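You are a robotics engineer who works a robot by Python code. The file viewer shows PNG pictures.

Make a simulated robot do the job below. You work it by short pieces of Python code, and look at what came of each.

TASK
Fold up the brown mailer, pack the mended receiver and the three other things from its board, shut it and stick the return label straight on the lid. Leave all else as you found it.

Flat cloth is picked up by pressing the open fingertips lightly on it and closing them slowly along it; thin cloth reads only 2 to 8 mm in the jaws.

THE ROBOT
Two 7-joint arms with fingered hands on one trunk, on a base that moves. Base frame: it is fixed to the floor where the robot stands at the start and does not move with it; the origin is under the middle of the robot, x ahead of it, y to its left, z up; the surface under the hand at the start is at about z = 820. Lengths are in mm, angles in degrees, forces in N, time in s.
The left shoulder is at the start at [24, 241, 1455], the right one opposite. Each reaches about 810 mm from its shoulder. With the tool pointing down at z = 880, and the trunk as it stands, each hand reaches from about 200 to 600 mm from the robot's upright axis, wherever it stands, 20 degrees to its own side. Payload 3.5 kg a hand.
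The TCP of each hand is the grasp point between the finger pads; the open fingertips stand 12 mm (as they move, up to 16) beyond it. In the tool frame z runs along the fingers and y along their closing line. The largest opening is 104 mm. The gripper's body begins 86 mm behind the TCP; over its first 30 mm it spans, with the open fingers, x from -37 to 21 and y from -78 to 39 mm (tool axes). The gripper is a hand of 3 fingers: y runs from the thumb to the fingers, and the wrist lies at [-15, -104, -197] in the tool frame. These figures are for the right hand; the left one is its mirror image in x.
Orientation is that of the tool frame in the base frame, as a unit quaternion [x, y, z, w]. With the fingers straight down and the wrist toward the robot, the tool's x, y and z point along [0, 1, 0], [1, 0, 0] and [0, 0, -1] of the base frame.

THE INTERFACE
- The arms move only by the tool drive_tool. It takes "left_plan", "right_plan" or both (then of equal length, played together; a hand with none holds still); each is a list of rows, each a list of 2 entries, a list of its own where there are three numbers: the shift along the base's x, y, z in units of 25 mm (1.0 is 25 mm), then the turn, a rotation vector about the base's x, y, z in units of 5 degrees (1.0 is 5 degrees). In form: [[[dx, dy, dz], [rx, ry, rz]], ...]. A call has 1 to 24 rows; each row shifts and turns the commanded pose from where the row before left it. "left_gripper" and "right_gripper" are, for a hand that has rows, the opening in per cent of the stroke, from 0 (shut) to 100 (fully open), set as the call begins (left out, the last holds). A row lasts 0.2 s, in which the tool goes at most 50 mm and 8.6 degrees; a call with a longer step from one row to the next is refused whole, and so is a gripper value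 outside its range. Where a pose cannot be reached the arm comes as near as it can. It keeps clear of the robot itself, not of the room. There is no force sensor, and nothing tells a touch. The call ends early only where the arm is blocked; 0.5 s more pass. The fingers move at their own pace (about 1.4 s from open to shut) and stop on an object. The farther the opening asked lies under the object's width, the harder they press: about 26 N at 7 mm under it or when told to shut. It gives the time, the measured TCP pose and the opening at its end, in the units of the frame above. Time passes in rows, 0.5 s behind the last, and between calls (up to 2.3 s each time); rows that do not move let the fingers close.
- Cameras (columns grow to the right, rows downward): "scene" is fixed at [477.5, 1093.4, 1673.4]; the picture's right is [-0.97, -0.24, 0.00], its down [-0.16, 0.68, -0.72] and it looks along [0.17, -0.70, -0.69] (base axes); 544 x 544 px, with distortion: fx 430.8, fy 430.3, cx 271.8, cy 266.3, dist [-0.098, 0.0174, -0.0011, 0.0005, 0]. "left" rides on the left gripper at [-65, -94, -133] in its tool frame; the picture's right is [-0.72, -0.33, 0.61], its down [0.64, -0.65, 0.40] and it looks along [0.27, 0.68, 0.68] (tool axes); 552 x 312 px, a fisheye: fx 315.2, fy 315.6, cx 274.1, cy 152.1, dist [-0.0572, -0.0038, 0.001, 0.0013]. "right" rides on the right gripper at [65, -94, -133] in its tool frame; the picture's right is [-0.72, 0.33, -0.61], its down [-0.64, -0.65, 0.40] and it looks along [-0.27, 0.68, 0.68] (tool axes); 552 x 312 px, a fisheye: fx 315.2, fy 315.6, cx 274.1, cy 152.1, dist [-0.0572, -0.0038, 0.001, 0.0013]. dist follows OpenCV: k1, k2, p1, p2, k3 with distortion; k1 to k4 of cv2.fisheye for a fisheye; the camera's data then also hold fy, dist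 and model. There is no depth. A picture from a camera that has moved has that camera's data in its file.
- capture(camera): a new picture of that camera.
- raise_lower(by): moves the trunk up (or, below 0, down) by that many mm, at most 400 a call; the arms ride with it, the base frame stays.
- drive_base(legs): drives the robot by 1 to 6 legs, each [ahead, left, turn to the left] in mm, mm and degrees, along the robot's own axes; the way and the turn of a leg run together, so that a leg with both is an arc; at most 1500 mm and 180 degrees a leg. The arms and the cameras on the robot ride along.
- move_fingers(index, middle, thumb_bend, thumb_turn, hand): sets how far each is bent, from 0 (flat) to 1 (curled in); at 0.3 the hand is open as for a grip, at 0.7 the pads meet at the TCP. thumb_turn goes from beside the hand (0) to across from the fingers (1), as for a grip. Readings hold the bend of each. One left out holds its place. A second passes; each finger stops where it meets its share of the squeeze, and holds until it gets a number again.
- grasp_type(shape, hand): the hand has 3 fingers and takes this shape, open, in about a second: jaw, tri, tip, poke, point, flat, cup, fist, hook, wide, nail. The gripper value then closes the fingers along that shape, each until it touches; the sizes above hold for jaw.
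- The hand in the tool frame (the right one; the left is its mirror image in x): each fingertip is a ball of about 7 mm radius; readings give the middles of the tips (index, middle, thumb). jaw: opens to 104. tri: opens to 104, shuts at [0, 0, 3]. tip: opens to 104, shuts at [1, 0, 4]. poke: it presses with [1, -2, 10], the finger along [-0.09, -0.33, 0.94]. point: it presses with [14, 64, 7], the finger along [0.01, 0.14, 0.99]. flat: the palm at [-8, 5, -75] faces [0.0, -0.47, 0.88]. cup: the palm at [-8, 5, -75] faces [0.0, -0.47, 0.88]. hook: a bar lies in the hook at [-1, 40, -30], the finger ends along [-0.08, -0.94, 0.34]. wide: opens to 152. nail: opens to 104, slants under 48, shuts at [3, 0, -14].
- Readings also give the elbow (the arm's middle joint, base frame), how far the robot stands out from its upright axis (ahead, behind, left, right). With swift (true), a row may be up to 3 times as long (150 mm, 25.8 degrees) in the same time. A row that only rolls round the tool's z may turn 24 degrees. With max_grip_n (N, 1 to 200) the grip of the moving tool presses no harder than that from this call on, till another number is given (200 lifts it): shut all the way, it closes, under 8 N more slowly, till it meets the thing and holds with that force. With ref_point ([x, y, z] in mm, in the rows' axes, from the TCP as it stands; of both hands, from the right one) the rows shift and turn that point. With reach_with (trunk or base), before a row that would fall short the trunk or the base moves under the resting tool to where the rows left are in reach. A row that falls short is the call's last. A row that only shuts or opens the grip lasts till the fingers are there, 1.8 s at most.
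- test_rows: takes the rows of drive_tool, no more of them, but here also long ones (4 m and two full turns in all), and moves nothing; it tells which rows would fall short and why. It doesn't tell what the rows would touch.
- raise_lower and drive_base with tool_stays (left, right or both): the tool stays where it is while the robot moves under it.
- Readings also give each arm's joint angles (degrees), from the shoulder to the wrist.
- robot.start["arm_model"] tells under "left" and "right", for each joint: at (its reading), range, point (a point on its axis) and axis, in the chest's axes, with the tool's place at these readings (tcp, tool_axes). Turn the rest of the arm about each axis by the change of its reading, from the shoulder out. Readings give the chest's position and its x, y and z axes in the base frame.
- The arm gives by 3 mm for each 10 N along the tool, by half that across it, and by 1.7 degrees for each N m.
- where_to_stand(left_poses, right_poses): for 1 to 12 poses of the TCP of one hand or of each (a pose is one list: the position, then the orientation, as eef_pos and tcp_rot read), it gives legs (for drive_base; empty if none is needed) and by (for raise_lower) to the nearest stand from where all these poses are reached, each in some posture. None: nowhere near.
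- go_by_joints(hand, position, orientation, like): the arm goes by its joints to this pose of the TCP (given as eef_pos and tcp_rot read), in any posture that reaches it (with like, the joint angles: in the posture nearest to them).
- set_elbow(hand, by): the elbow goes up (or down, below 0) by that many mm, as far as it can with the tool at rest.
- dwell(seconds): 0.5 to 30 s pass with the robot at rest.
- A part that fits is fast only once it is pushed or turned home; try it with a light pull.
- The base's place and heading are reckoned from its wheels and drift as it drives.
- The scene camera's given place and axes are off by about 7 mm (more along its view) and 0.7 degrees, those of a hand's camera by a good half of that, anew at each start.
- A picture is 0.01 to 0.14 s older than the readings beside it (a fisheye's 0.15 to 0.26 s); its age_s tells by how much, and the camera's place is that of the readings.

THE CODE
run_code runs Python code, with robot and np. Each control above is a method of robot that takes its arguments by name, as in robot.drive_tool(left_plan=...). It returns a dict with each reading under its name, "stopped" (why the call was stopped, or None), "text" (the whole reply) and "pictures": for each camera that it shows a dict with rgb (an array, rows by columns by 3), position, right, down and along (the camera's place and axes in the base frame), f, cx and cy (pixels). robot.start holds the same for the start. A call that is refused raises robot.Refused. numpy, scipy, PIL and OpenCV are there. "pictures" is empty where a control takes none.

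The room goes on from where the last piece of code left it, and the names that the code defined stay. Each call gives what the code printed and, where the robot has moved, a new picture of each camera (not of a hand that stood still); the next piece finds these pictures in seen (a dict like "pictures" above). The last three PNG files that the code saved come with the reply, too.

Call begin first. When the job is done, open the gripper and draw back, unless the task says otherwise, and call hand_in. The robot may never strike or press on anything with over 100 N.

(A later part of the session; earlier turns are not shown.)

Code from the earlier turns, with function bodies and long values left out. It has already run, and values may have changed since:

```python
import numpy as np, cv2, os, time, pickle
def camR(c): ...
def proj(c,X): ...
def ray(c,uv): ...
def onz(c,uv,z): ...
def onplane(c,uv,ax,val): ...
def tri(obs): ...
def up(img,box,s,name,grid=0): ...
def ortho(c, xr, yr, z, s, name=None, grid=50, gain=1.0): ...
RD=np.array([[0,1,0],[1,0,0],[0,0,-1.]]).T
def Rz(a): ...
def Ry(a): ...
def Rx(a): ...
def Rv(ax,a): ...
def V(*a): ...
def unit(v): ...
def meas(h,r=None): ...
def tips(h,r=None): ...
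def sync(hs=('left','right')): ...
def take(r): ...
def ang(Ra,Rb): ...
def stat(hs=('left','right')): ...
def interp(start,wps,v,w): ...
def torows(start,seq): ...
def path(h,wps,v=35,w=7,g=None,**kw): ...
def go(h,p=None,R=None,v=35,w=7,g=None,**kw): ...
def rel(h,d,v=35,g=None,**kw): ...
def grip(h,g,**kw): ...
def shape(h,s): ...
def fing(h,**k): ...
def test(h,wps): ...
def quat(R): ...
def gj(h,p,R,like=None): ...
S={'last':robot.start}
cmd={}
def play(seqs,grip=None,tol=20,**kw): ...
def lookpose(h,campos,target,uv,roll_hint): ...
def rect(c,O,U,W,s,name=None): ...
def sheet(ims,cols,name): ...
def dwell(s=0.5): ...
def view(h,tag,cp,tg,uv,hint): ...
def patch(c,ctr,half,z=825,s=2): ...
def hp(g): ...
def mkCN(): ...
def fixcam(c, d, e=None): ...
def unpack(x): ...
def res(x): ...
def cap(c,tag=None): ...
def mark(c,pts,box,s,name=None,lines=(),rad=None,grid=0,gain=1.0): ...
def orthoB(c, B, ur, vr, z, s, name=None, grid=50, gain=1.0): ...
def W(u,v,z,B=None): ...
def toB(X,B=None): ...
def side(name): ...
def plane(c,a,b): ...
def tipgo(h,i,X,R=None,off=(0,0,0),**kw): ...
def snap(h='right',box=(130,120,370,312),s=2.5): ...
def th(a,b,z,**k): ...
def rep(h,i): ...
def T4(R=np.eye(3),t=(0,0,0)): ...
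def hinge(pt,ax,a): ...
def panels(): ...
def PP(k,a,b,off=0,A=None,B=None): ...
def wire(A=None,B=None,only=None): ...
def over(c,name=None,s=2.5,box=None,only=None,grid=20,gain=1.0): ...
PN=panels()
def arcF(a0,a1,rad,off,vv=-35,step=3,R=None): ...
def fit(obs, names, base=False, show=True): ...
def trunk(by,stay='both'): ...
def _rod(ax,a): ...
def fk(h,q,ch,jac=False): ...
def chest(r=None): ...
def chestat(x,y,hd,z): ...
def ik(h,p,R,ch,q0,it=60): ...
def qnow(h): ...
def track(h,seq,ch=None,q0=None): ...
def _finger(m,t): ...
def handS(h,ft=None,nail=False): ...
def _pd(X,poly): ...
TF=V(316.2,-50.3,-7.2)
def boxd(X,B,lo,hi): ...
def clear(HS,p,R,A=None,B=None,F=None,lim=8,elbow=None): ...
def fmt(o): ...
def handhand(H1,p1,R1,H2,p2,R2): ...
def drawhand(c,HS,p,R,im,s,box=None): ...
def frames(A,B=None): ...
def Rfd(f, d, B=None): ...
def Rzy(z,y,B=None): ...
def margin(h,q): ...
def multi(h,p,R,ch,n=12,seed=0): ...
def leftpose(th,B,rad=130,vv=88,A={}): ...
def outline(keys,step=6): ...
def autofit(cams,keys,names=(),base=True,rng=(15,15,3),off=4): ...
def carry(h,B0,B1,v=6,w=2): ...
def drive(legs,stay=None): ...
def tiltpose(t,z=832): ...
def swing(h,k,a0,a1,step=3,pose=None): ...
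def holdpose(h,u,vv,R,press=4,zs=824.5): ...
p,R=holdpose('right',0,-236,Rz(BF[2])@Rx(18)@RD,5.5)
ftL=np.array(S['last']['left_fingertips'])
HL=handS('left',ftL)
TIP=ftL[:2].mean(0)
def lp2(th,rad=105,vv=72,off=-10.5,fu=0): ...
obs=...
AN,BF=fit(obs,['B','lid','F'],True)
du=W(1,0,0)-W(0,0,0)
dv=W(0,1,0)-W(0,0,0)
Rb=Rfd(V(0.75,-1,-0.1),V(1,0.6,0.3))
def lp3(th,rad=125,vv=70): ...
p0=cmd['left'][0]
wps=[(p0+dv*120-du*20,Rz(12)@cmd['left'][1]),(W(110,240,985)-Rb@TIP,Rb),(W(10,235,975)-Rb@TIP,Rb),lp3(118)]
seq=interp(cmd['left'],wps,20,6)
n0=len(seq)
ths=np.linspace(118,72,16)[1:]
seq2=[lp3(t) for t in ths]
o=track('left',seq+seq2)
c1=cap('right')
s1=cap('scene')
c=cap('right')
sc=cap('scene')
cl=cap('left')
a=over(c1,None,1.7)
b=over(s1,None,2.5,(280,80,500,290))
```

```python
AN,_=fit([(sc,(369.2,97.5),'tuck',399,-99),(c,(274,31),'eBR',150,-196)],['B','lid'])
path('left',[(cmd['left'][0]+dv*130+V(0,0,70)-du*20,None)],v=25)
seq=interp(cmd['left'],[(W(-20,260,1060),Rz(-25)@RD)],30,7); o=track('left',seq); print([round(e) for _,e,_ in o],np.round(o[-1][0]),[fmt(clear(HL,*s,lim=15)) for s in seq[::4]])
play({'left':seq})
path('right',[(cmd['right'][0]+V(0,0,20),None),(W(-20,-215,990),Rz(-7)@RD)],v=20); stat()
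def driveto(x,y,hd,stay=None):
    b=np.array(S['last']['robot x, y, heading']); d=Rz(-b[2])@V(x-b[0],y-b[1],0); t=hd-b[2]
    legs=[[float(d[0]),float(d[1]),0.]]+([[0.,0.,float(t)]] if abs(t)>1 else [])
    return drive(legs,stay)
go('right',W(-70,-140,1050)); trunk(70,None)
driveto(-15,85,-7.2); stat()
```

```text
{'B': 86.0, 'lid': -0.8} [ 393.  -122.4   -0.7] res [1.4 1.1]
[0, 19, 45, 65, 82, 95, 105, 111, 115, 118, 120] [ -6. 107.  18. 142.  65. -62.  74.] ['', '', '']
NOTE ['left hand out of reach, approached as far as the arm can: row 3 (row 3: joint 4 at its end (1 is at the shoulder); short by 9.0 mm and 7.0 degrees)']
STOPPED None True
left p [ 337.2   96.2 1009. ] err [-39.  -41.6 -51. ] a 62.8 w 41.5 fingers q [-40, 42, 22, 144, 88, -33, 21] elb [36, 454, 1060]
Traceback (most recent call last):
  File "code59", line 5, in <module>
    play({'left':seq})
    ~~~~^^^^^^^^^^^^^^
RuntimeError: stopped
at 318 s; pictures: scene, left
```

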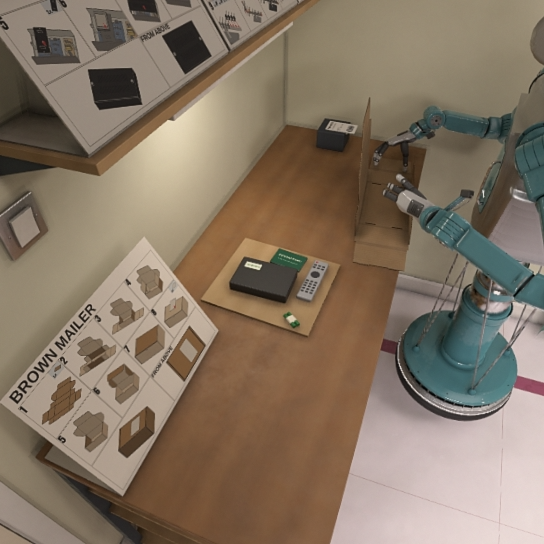

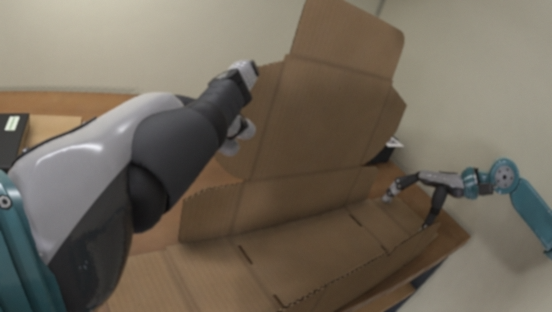

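```python
lib11=r'''
def check(h,seq,allow=(),lim=4,HS=None,As=None,show=True):
    HS=HS or handS(h);o=track(h,seq);ot='left' if h=='right' else 'right';HO=handS(ot);po,Ro=meas(ot);worst={};hh=(999,);F=frames(AN)
    for i,((p,R),(q,e,P)) in enumerate(zip(seq,o)):
        for k,d in clear(HS,p,R,F=(frames(dict(AN,**As[i])) if As else F),lim=max(lim,12),elbow=P[3]).items(): worst[k]=min(worst.get(k,99),d)
        hh=min(hh,handhand(HS,p,R,HO,po,Ro))
    e=max(x[1] for x in o);mg=min(margin(h,x[0]) for x in o)
    bad={k:d for k,d in worst.items() if d<lim and not(k[1] in allow or k in allow)}
    if show: print(h,'ik %.0f margin %.0f'%(e,mg),'hands',hh,'|',fmt(worst))
    return e<2.5 and not bad and hh[0]>5
def run(h,seq,allow=(),lim=4,g=None,As=None,HS=None,**kw):
    if not check(h,seq,allow,lim,HS,As): raise RuntimeError('precheck failed')
    return play({h:seq},{h:g},**kw)
def mv(h,wps,v=30,w=7,allow=(),lim=4,g=None,**kw): return run(h,interp(cmd[h],wps,v,w),allow,lim,g,**kw)
def D(a,b,z=0): return Rz(BF[2])@V(a,b,z)
def driveto(x,y,hd,stay=None):
    b=np.array(S['last']['robot x, y, heading']); d=Rz(-b[2])@V(x-b[0],y-b[1],0); t=hd-b[2]
    legs=[[float(d[0]),float(d[1]),0.]]+([[0.,0.,float(t)]] if abs(t)>1 else [])
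    return drive(legs,stay)
'''
open('/workdir/lib11.py','w').write(lib11); exec(lib11)
mv('left',[(W(80,300,1020),Rfd(V(1,-0.5,-0.2),V(0.3,1,0.6))),(W(130,330,1010),Rz(-15)@RD)])
mv('right',[(cmd['right'][0]+V(0,0,20),None),(W(-10,-235,990),Rz(-7)@RD)],v=20,allow=('iR','table','sR','oR')); stat()
```

```text
left ik 6 margin 2 hands (420, 'ix3', 'cam') | 
Traceback (most recent call last):
  File "code60", line 23, in <module>
    mv('left',[(W(80,300,1020),Rfd(V(1,-0.5,-0.2),V(0.3,1,0.6))),(W(130,330,1010),Rz(-15)@RD)])
    ~~^^^^^^^^^^^^^^^^^^^^^^^^^^^^^^^^^^^^^^^^^^^^^^^^^^^^^^^^^^^^^^^^^^^^^^^^^^^^^^^^^^^^^^^^^
RuntimeError: precheck failed
at 318 s; pictures: none, as the robot has not moved
```

```python
rel('left',D(35,25,0))
mv('left',[(W(80,300,1020),Rfd(V(1,-0.5,-0.2),V(0.3,1,0.6))),(W(130,330,1010),Rz(-15)@RD)])
mv('right',[(cmd['right'][0]+V(0,0,20),None),(W(-10,-235,990),Rz(-7)@RD)],v=20,allow=('iR','table','sR','oR')); stat()
trunk(70,None)
mv('right',[(W(-70,-235,1060),None)]); stat()
```

```text
left ik 0 margin 8 hands (459, 'ix3', 'cam') | 
right ik 0 margin 17 hands (420, 'cam', 'cam') | arm/rwall:-7
Traceback (most recent call last):
  File "code61", line 4, in <module>
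    mv('right',[(cmd['right'][0]+V(0,0,20),None),(W(-10,-235,990),Rz(-7)@RD)],v=20,allow=('iR','table','sR','oR')); stat()
    ~~^^^^^^^^^^^^^^^^^^^^^^^^^^^^^^^^^^^^^^^^^^^^^^^^^^^^^^^^^^^^^^^^^^^^^^^^^^^^^^^^^^^^^^^^^^^^^^^^^^^^^^^^^^^^
RuntimeError: precheck failed
at 323 s; pictures: scene, left
```

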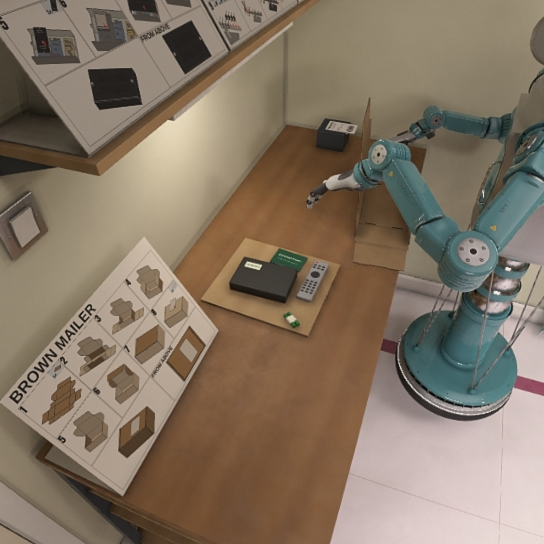

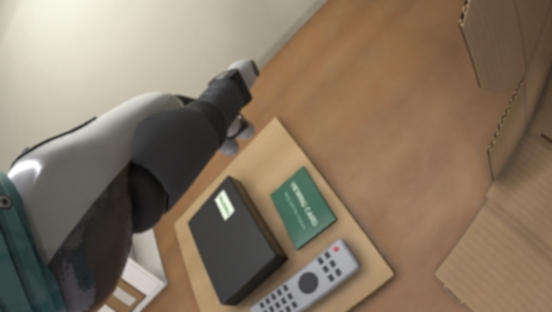

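```python
rel('right',[0,0,15],v=8); trunk(125,None); stat()
mv('right',[(W(-30,-130,1000),Rz(-7)@RD)],v=25); stat()
trunk(-45,'both'); stat()
driveto(-15,85,-7.2); stat()
```

```text
trunk [9.1, -5.2, 1356.3] None []
left p [ 528.4  205.8 1133.3] err [0. 0. 0.] a 0.0 w 41.5 fingers q [33, 61, -22, 119, 51, -82, 36] elb [259, 443, 1233]
right p [ 389.6 -353.5  967.3] err [0. 0. 0.] a 0.0 w 91.9 jaw q [16, 40, -22, 102, 48, -56, 19] elb [-9, -441, 1129]
right ik 0 margin 22 hands (350, 'cam', 'cam') | 
left p [ 528.1  205.1 1133.4] err [-0.3 -0.7  0.1] a 0.1 w 41.5 fingers q [33, 61, -22, 119, 51, -82, 36] elb [258, 444, 1235]
right p [ 361.5 -251.1 1000.4] err [0.1 0.9 0.4] a 0.2 w 91.8 jaw q [20, 28, -37, 122, 13, -87, 38] elb [35, -391, 1102]
trunk [16.7, -6.9, 1310.9] None []
left p [ 527.9  206.3 1135. ] err [0. 0. 0.] a 0.0 w 41.5 fingers q [40, 61, -20, 121, 56, -89, 36] elb [273, 442, 1207]
right p [ 362.4 -252.9 1001.6] err [0. 0. 0.] a 0.0 w 91.8 jaw q [25, 27, -35, 128, 16, -96, 38] elb [58, -397, 1064]
base [-16.9, 89.2, -7.5] None []
left p [ 483.2  366.1 1133.1] err [0. 0. 0.] a 0.0 w 41.5 fingers q [40, 61, -20, 121, 56, -89, 36] elb [201, 562, 1204]
right p [ 382.9 -110.7 1002.1] err [0. 0. 0.] a 0.0 w 91.8 jaw q [25, 27, -35, 128, 16, -96, 38] elb [98, -295, 1065]
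at 331 s; pictures: scene, right, left
```

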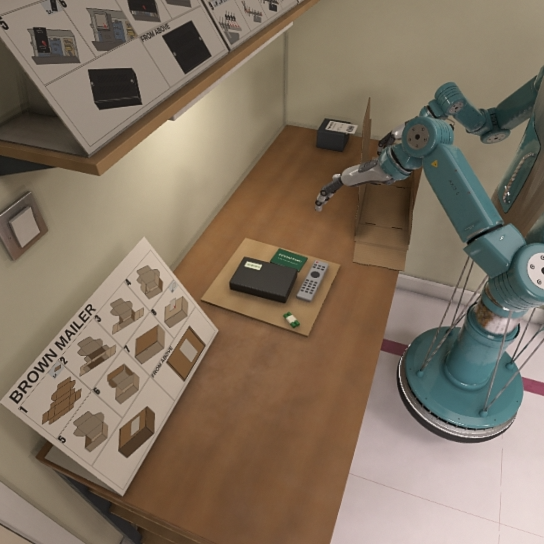

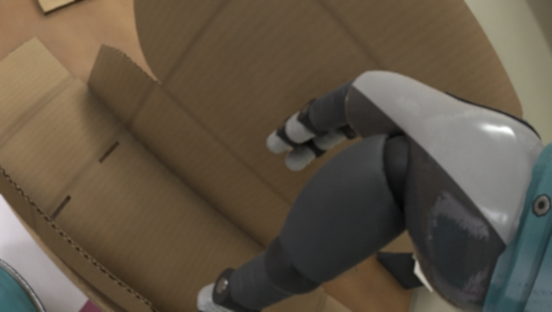

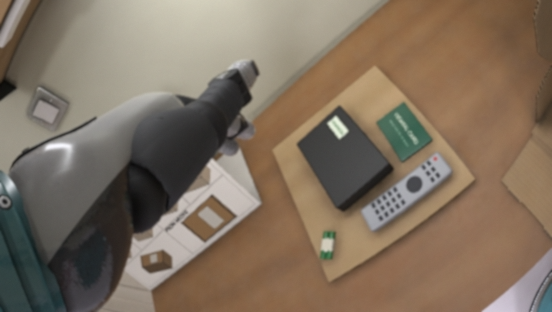

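```python
grip('right',50); pw=PP('F',-79.5-42,0,-1); RR=Rz(BF[2])@RD
mv('right',[(pw+V(0,0,110),RR)]); c=cap('right'); a=over(c,None,1.7)
mv('right',[(pw,RR)],v=15,allow=('F',)); grip('right',0,max_grip_n=26); stat('right')
BG=V(*W(38,90,0,TF)[:2],-7.2); B0=BF.copy(); pl=toB(cmd['right'][0]); yw=BF[2]
KEY=['iL','oL','iR','oR','sL']
for s in (0.33,0.66,1.0):
    Bs=B0+(BG-B0)*s; Bs[:2]=W(np.interp(s,[0,.33,1],[85,50,38]),-62+152*s,0,TF)[:2]
    yw=Bs[2]+ (yw-BF[2])*0.8
    go('right',W(*pl,Bs),Rz(yw)@RD,v=7); BF=Bs.copy()
    sc=cap('scene'); cl=cap('left'); AN,BF=autofit([sc,cl],KEY,rng=(15,20,8)); print(Bs,yw)
over(sc,'b.png',4,(300,100,520,340)); sheet([a,over(cl,None,1.7)],2,'a.png'); stat('right')
```

```text
right ik 0 margin 4 hands (359, 'cam', 'cam') | 
right ik 0 margin 6 hands (391, 'cam', 'cam') | 
right p [ 313.6 -121.   865.3] err [ 0.   0.4 -0.7] a 0.3 w 0.8 jaw q [2, 34, -39, 123, 0, -70, 45] elb [-9, -311, 1049]
auto {} [351.9 -70.3  -5.2] score 3.44 of 116
[364.3 -68.3  -2.9] -2.850712999847588
auto {} [350.  -18.8  -6.4] score 3.74 of 116
[364.7 -17.8  -5. ] -3.0840694080122786
auto {} [359.7  33.4  -6.2] score 3.93 of 116
[365.2  34.2  -7.2] -4.537334089592748
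right p [286.5  43.4 863.9] err [ 0.1 -0.8 -2.1] a 0.2 w 0.2 jaw q [2, 7, -56, 114, -26, -84, 52] elb [4, -172, 1006]
at 344 s; pictures: scene, right, b.png, a.png
```

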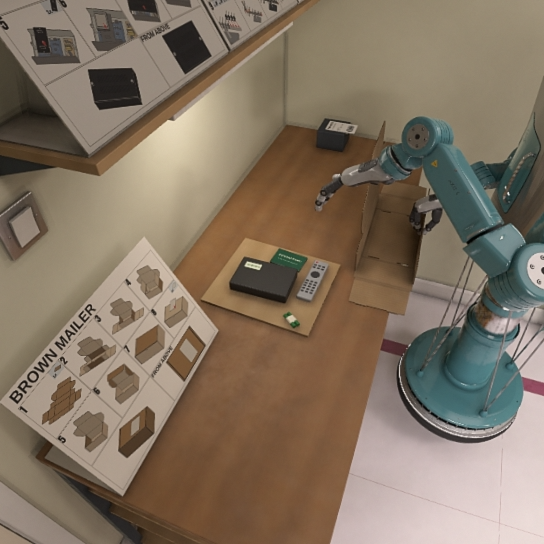

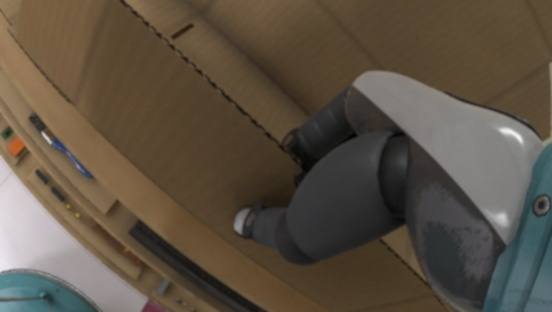

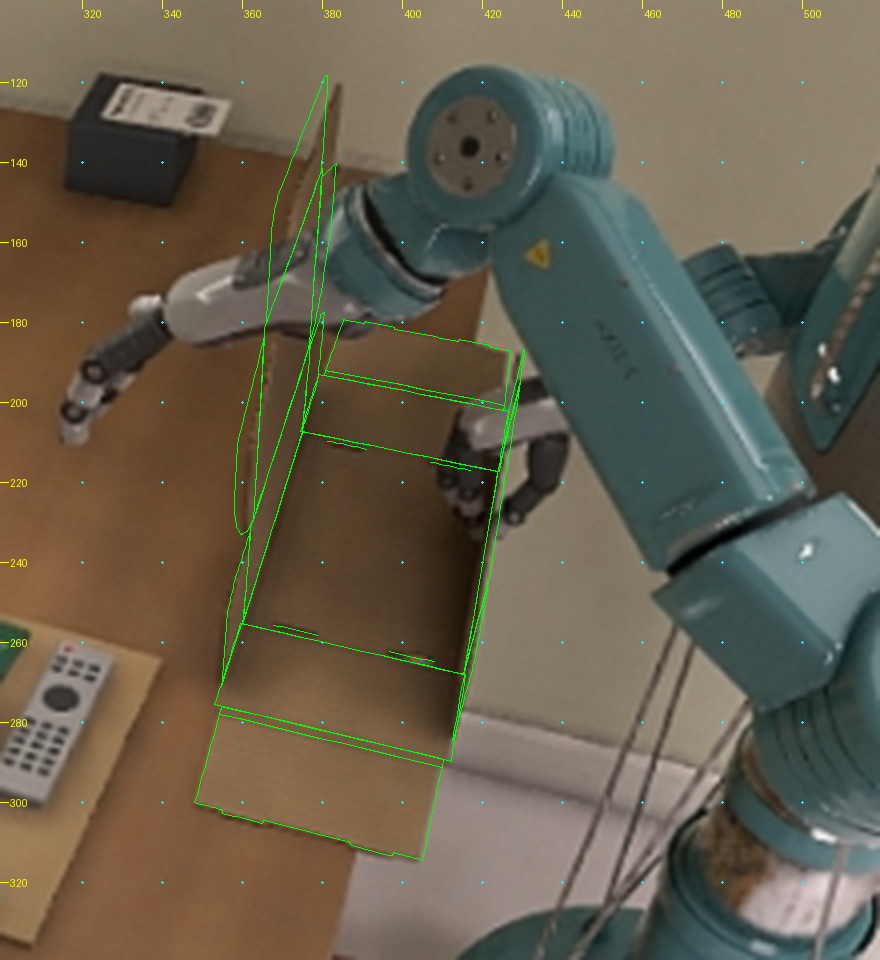

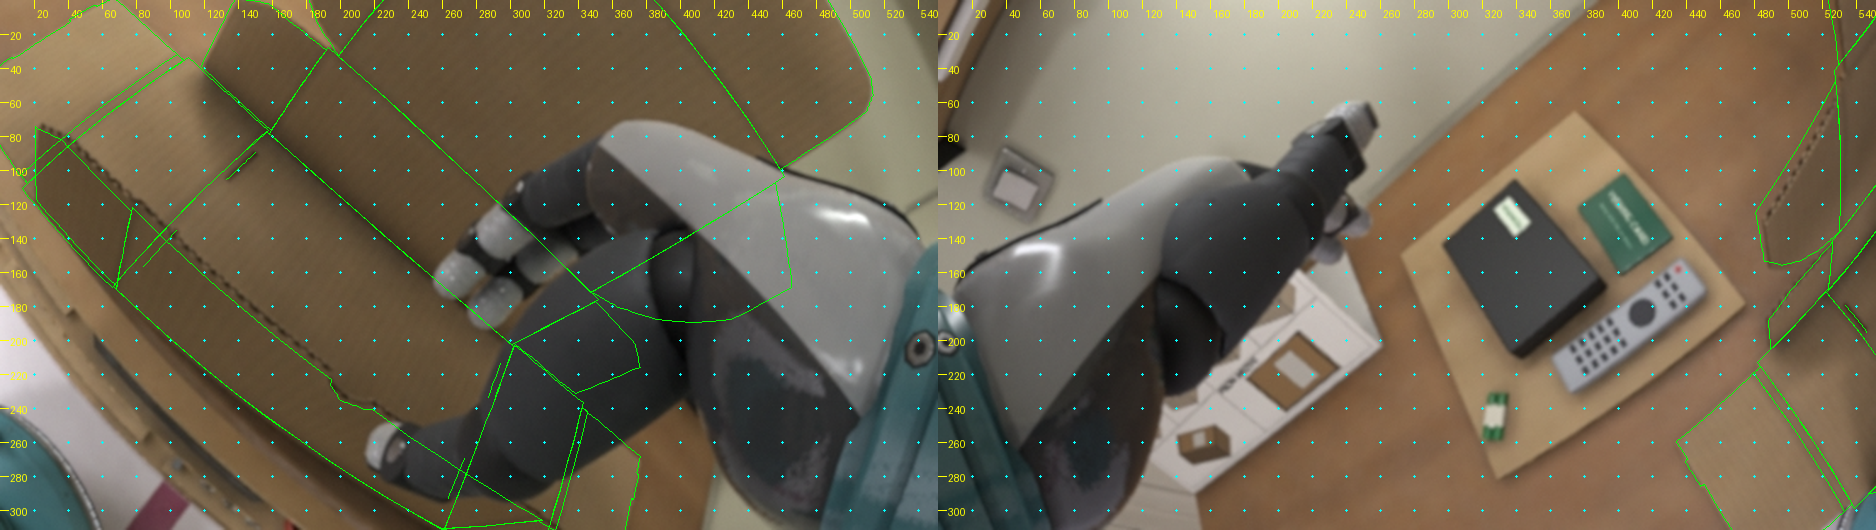

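```python
AN['B']=88; AN['lid']=0
grip('right',40,max_grip_n=200); rel('right',[0,0,100],v=20); grip('right',68)
p,R=holdpose('right',10,-25,Rz(BF[2])@Rx(22)@RD,5.5); HOLD=(p,R)
mv('right',[(p+D(0,-20,130),R)]); c=cap('right')
shape('left','jaw'); fing('left',index=0.12,middle=0.12); dwell(1); print(S['last']['left_fingertips'],S['last']['right_fingertips'])
RE=Rfd(V(0,-0.42,-0.91),V(0,-0.91,0.42)); ftL=np.array(S['last']['left_fingertips']); TIP=ftL[:2].mean(0)
mv('left',[(W(10,270,1020)-RE@TIP,RE)]); dwell(); stat()
cl=cap('left'); sheet([over(cl,None,1.7),over(c,None,1.7)],2,'a.png')
```

```text
NOTE ["right hand out of reach, approached as far as the arm can: row 2 (row 2: the arm would meet the robot's body; short by 20.0 mm and 0.0 degrees)"]
STOPPED None True
right p [285.8  46.3 884.7] err [ -0.6   2.1 -81.3] a 0.4 w 40.2 jaw q [3, 6, -56, 117, -26, -88, 49] elb [4, -168, 1010]
Traceback (most recent call last):
  File "code64", line 3, in <module>
    grip('right',40,max_grip_n=200); rel('right',[0,0,100],v=20); grip('right',68)
                                     ~~~^^^^^^^^^^^^^^^^^^^^^^^^
RuntimeError: stopped
at 346 s; pictures: scene, right
```

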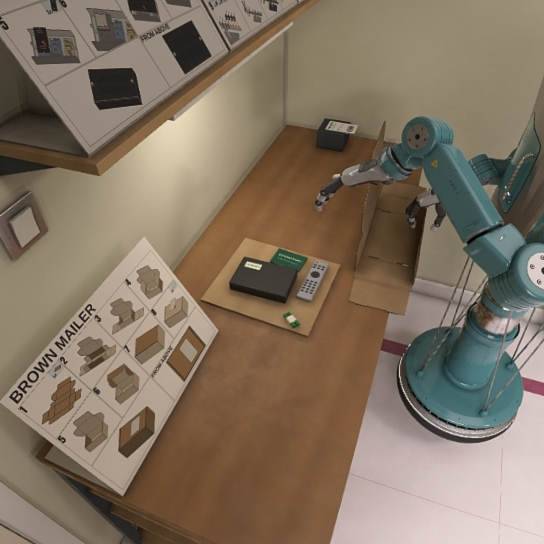

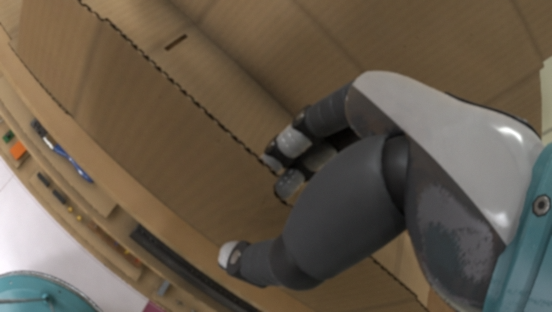

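```python
trunk(70,None); stat('right')
grip('right',68)
p,R=holdpose('right',10,-25,Rz(BF[2])@Rx(22)@RD,5.5); HOLD=(p,R)
mv('right',[(p+D(0,-20,130),R)]); trunk(-60,'both'); c=cap('right')
shape('left','jaw'); fing('left',index=0.12,middle=0.12); dwell(1); print(S['last']['left_fingertips'],S['last']['right_fingertips'])
RE=Rfd(V(0,-0.42,-0.91),V(0,-0.91,0.42)); ftL=np.array(S['last']['left_fingertips']); TIP=ftL[:2].mean(0)
mv('left',[(W(10,270,1000)-RE@TIP,RE)]); dwell(); stat()
cl=cap('left'); sheet([over(cl,None,1.7),over(c,None,1.7)],2,'a.png')
```

```text
trunk [-4.1, 85.8, 1382.1] None []
right p [286.   45.2 954.5] err [0. 0. 0.] a 0.0 w 40.2 jaw q [3, 6, -55, 116, -24, -87, 50] elb [1, -170, 1077]
right ik 0 margin 27 hands (323, 'cam', 'cam') | 
trunk [3.0, 84.4, 1324.3] None []
[[-8.4, 81.4, -10.0], [11.1, 89.2, -6.3], [0.8, -59.5, 0.8]] [[5.4, 41.8, 3.9], [-10.6, 41.3, 3.3], [0.2, -42.9, 3.1]]
left ik 0 margin 21 hands (293, 'ix1', 'cam') | 
left p [ 406.5  384.1 1022.6] err [-0.1  0.7  1.3] a 0.2 w 125.6 fingers q [34, 60, -30, 107, 82, -93, -57] elb [189, 557, 1197]
right p [364.2 -11.5 962.7] err [ 0.   0.  -0.4] a 0.0 w 70.1 jaw q [10, 20, -38, 124, 6, -74, 52] elb [39, -248, 1040]
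at 359 s; pictures: scene, right, left, a.png
```

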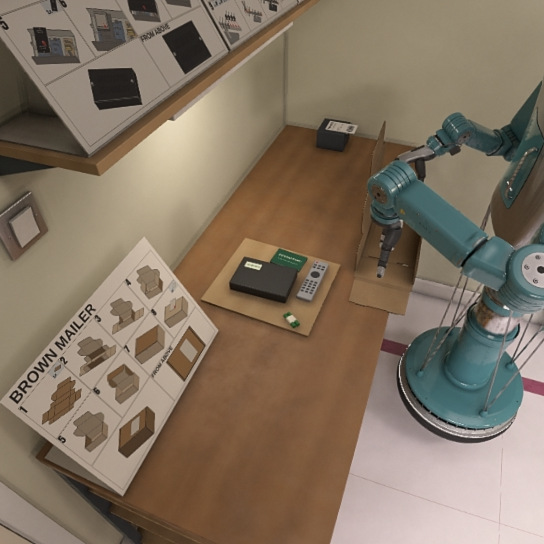

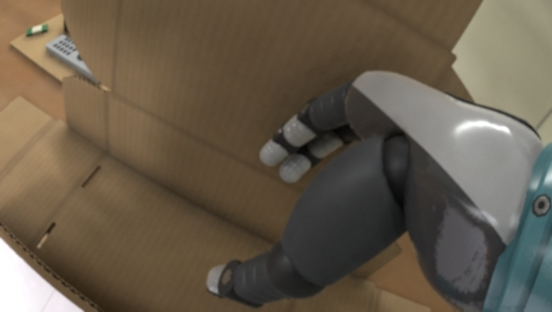

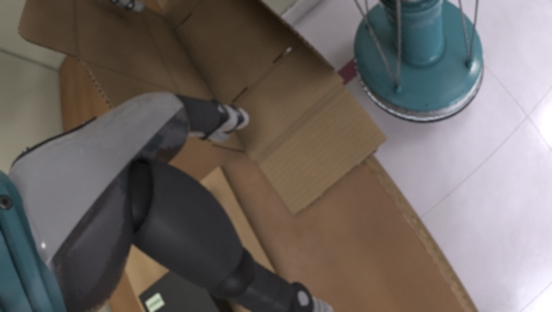

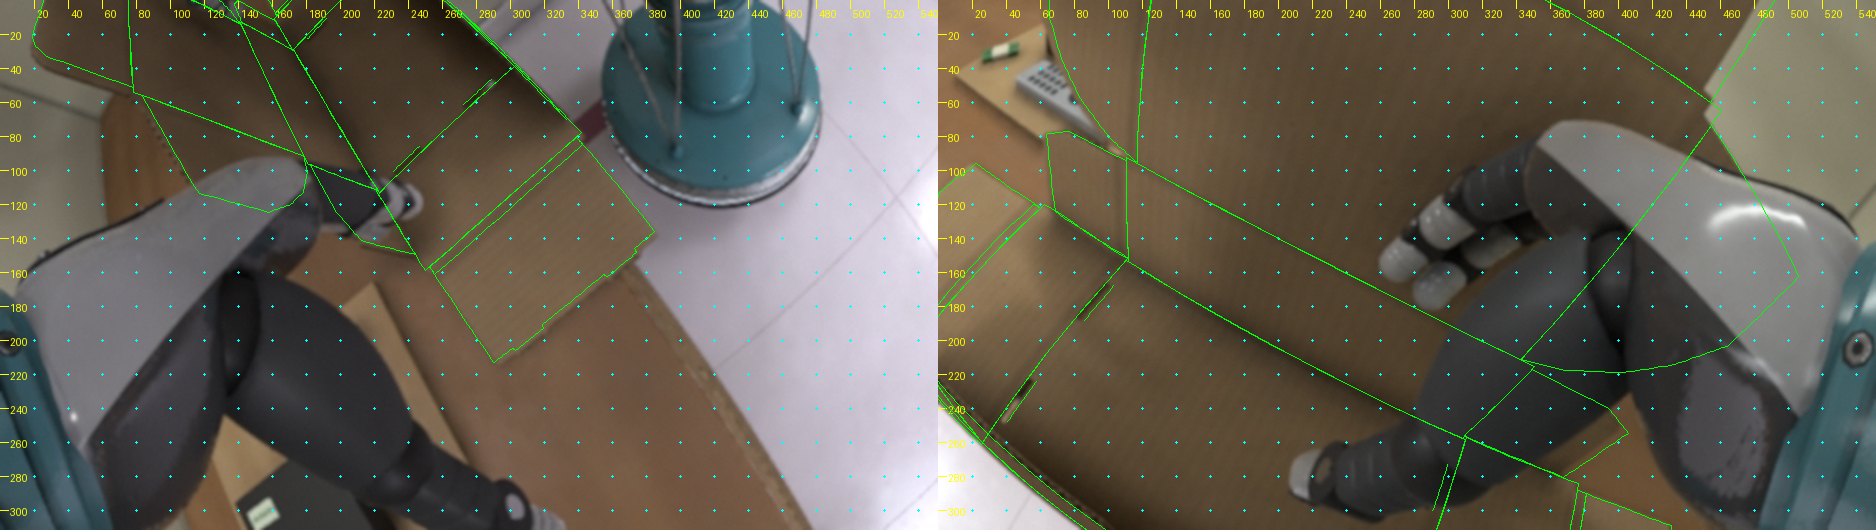

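```python
AN,BF=fit([(cl,(292.5,212),'iL',74,304),(cl,(385,138),'iL',-74,304),(c,(102.5,166),'base',58,117.5),(c,(85.5,187.5),'base',26,117.5),(c,(63.5,77.5),'eBL',150,196),(c,(451,54),'lid',321,-112.5),(cl,(76,57),'lid',321,112.5),(cl,(252,161),'oL',81,211)],['B','lid'],True)
p,R=holdpose('right',10,-25,Rz(BF[2])@Rx(22)@RD,5.5)
mv('right',[(p+V(0,0,20),R)],v=20); go('right',p,v=4); stat('right'); print(toB(tips('right')))
lib12=r'''
def contact(HS,R,tip,k,a,b,A,parts=('ix','md'),side=-1,gap=0.0):
    # pose with the tool point 'tip' over (a,b) of panel k, the named parts just touching its outer (side -1) or inner face
    T=frames(A)[k];n=T[:3,2]*side;N,C,r=HS;m=np.array([x[:2] in parts for x in N]);p=(T@V(a,b,-1.2,1))[:3]-R@tip
    lo,hi=0.,60.
    for s in np.arange(60,-1,-0.5):
        Y=(p+n*s+C[m]@R.T-T[:3,3])@T[:3,:3];Y[:,2]+=1.2
        if (_pd(Y,PN[k][3])-1.3-r[m]).min()<0: break
    return p+n*(s+0.25+gap),R
'''
open('/workdir/lib12.py','w').write(lib12); exec(lib12)
HL=handS('left')
def earseq(h,k,HS,R,tip,angs,gap=0,rad=57,hgt=24):
    su=1 if k[1]=='B' else -1; sv=1 if k[2]=='L' else -1
    return [contact(HS,R,tip,k,su*(79.5+hgt),sv*(121+rad),dict(AN,**{k:a}),gap=gap) for a in angs]
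angs=np.linspace(0,134,24); sq=earseq('left','eBL',HL,RE,TIP,angs); st=earseq('left','eBL',HL,RE,TIP,[0],10)[0]
for a,(p,R) in list(zip(angs,sq))[::3]+[(134,sq[-1])]: print(round(a),toB(p+R@TIP),fmt(clear(HL,p,R,dict(AN,eBL=a),lim=12)))
check('left',sq,As=[{'eBL':a} for a in angs])
wp=[(st[0]+D(0,70,70),RE),(st[0]+D(0,45,0),RE),st]; check('left',interp(cmd['left'],wp,20,7))
```

```text
{'B': 86.9, 'lid': 0.9} [364.2  34.9  -5.1] res [2.1 3.3 1.1 2.  1.3 2.4 2.2 0.9]
right ik 0 margin 22 hands (266, 'cam', 'ix2') | md1/B:10 md2/B:10
right p [375.7  12.5 837.8] err [ 2.9 -0.2  6.9] a 0.5 w 70.6 jaw q [7, 15, -42, 100, -1, -49, 53] elb [26, -225, 1027]
[[ 55.3 -14.9 838.4]
 [ 55.1 -30.  833. ]
 [-30.3 -20.2 833.2]]
0 [105.2 178.  846.6] ix1/eBL:-0 ix2/eBL:0 ix3/eBL:3 md3/board:10
17 [ 86.1 182.4 847.7] ix1/eBL:0 ix2/eBL:0 ix3/eBL:2
35 [ 66.2 180.3 848.8] ix1/eBL:0 ix2/eBL:0 ix3/eBL:2
52 [ 47.5 171.2 849.8] ix1/eBL:0 ix2/eBL:0 ix3/eBL:1
70 [ 32.8 155.6 850.6] ix1/eBL:0 ix2/eBL:0 ix3/eBL:1 md3/eBL:7 md2/eBL:11
87 [ 24.5 136.  851.1] ix2/eBL:0 md3/eBL:0 ix1/eBL:0 ix3/eBL:1 md2/eBL:4 md1/eBL:10
105 [ 22.  120.8 851.2] md3/eBL:-0 md2/eBL:4 ix2/eBL:6 ix1/eBL:7 ix3/eBL:7 md1/eBL:10
122 [ 23.4 105.2 851.1] md3/eBL:-0 md2/eBL:3 md1/eBL:9 ix2/eBL:12
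134 [ 27.1  94.7 850.9] md3/eBL:-0 md2/eBL:3 md1/eBL:7 wrist/dL:10
left ik 0 margin 35 hands (94, 'md3', 'ix3') | ix1/eBL:-0 ix2/eBL:-0 md3/eBL:-0 ix3/eBL:0 md2/eBL:3 md1/eBL:7 md3/board:10 wrist/dL:10
left ik 0 margin 23 hands (185, 'ix2', 'ix3') | md3/board:6 ix1/eBL:10 ix2/eBL:10
at 362 s; pictures: scene, right
```

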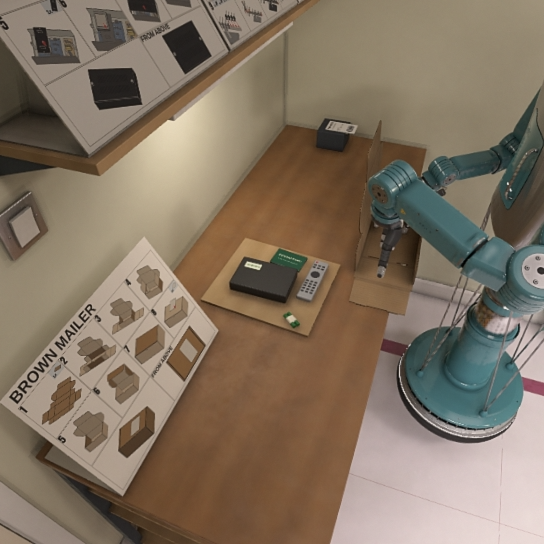

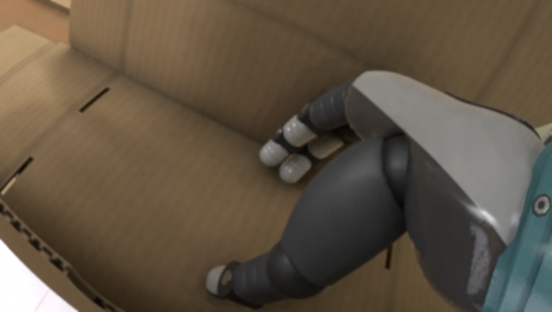

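```python
sq=earseq('left','eBL',HL,RE,TIP,angs,hgt=27); st=earseq('left','eBL',HL,RE,TIP,[0],10,hgt=27)[0]
mv('left',[(st[0]+D(0,70,70),RE),(st[0]+D(0,45,5),RE),st],v=20)
play({'left':sq}); dwell(1); AN['eBL']=134; c1=cap('right'); l1=cap('left'); a=over(l1,None,1.7); b=over(c1,None,1.7)
play({'left':sq[::-1][1:13:2]}); dwell(1); AN['eBL']=88; c=cap('right'); cl=cap('left'); stat()
sheet([a,b,over(cl,None,1.7),over(c,None,1.7)],2,'a.png')
```

```text
left ik 0 margin 23 hands (185, 'ix2', 'ix3') | md3/board:9 ix1/eBL:10 ix2/eBL:10
left p [418.3 270.  876. ] err [-0.1  0.4  1.1] a 0.2 w 135.8 fingers q [32, 38, -43, 92, 61, -81, -56] elb [212, 470, 1110]
right p [376.   12.1 837.6] err [ 3.2 -0.6  6.7] a 0.5 w 69.5 jaw q [7, 15, -42, 100, -1, -49, 53] elb [23, -225, 1026]
at 374 s; pictures: scene, left, a.png
```

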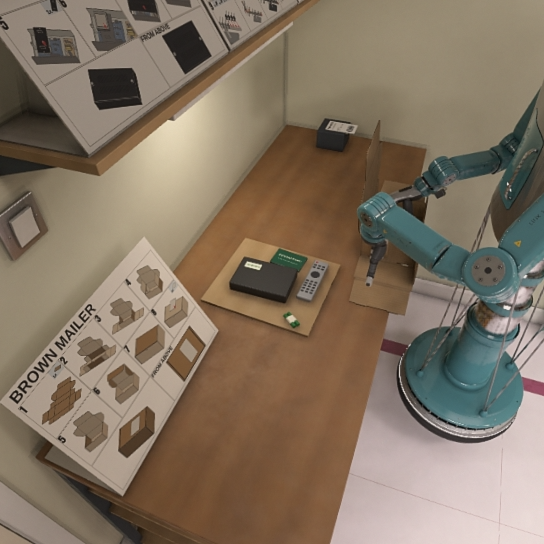

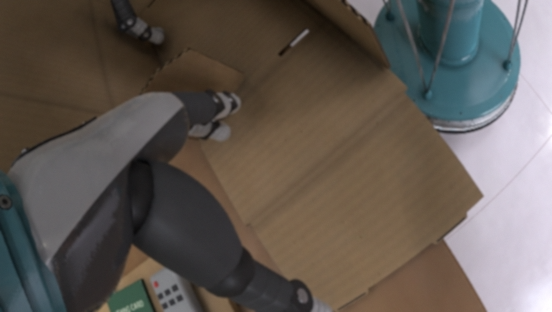

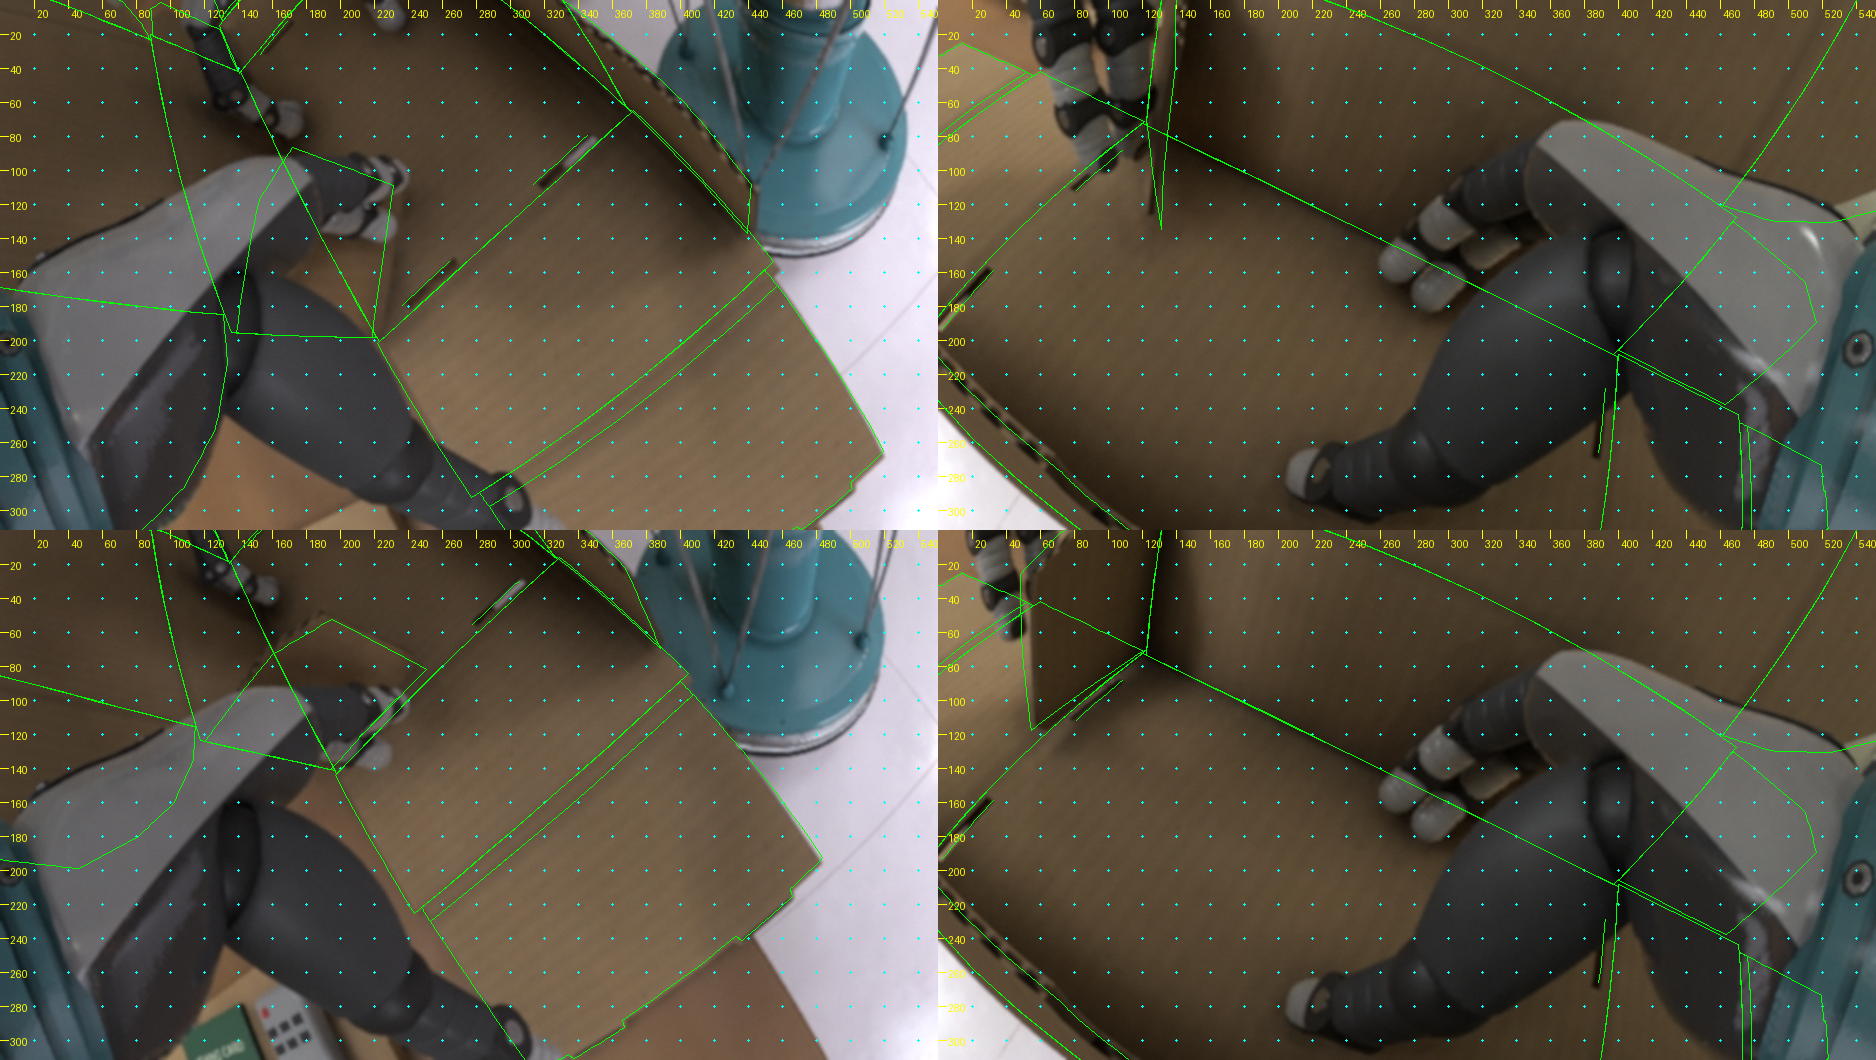

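```python
AN['eBL']=90; AN['F']=90
angs=np.linspace(0,133,24)
sq=earseq('left','eFL',HL,RE,TIP,angs,hgt=27); st=earseq('left','eFL',HL,RE,TIP,[0],10,hgt=27)[0]
check('left',sq,As=[{'eFL':a} for a in angs])
wp=[(W(20,235,865)-RE@TIP,RE),(st[0]+D(0,55,10),RE),st]
print(test('left',wp+sq[::5])[:200])
mv('left',wp,v=20)
play({'left':sq}); dwell(1); AN['eFL']=133; c1=cap('right'); l1=cap('left'); a=over(l1,None,1.7); b=over(c1,None,1.7)
play({'left':sq[::-1][1:15:2]}); dwell(1); AN['eFL']=88; c=cap('right'); cl=cap('left'); stat()
sheet([a,b,over(cl,None,1.7),over(c,None,1.7)],2,'a.png')
```

```text
left ik 0 margin 24 hands (96, 'ix2', 'th2') | ix2/eFL:-9 ix3/eFL:-9 ix1/eFL:-6 md1/eFL:0 md3/eFL:0 md2/eFL:0 md1/eBL:7 md2/eBL:7 md3/eBL:8
every row is in reach
left fingertips at the last pose, as now bent (base frame): [[339.0, 143.0, 858.0], [363.0, 145.0, 848.0], [367.0, 288.0, 892.0]]
left ik 0 margin 22 hands (170, 'ix2', 'ix3') | md1/eFL:10 md2/eFL:11
left p [346.4 288.7 871.5] err [ 0.3  2.1 -0.8] a 0.2 w 139.1 fingers q [21, 47, -42, 108, 59, -77, -49] elb [165, 515, 1116]
right p [376.9  13.  836.5] err [4.1 0.3 5.6] a 0.8 w 69.0 jaw q [7, 15, -42, 100, -1, -49, 54] elb [25, -221, 1026]
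at 387 s; pictures: scene, left, a.png
```

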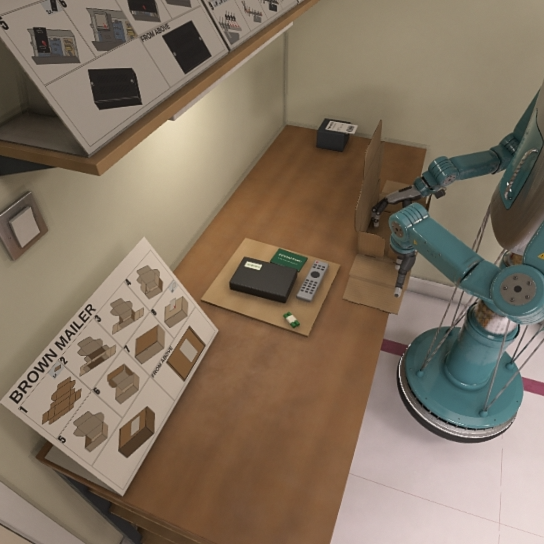

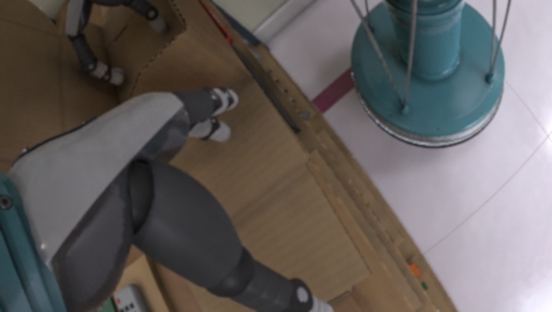

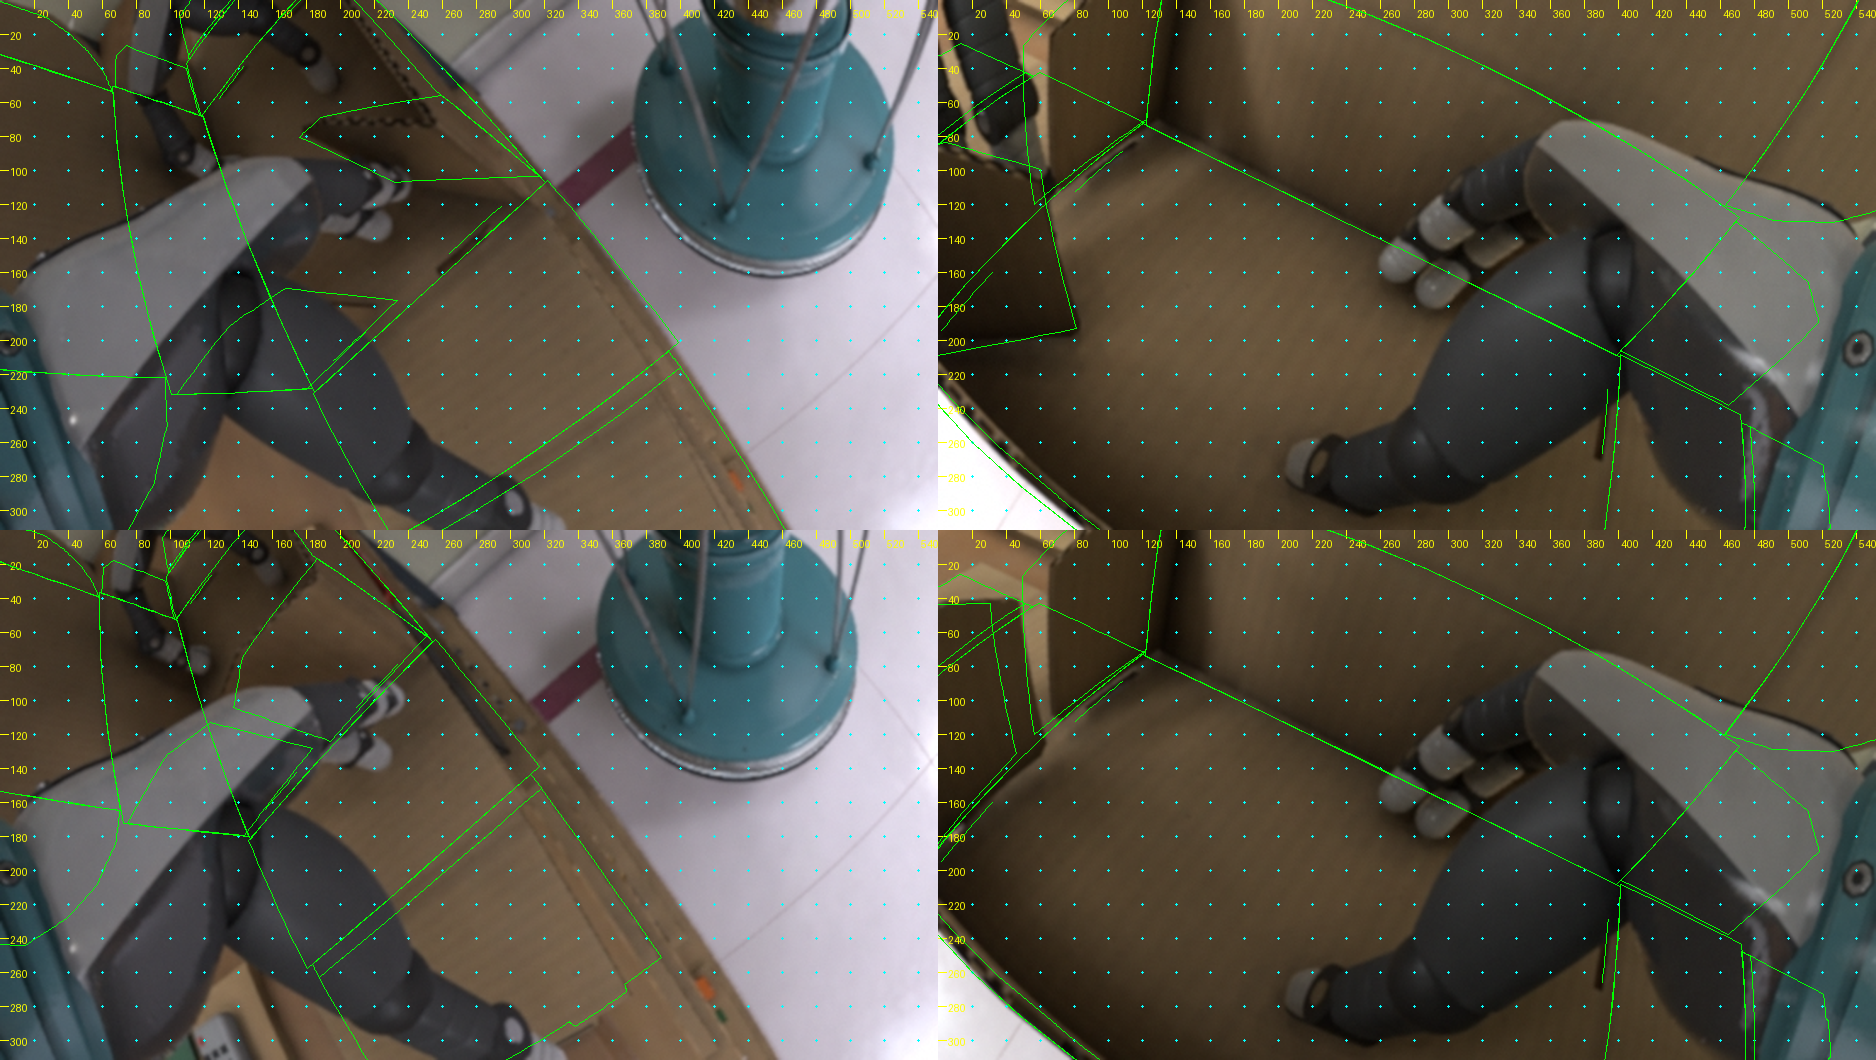

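```python
mv('left',[(W(-20,240,880)-RE@TIP,RE),(W(25,215,975)-RE@TIP,RE)],v=25); dwell(1)
cl=cap('left'); c=cap('right'); sc=cap('scene'); over(cl,'a.png',3,(100,0,450,260),gain=1.4); over(c,'b.png',3,(0,0,420,312),gain=1.4)
```

```text
left ik 0 margin 26 hands (177, 'ix1', 'cam') |
at 390 s; pictures: scene, left, a.png, b.png
```

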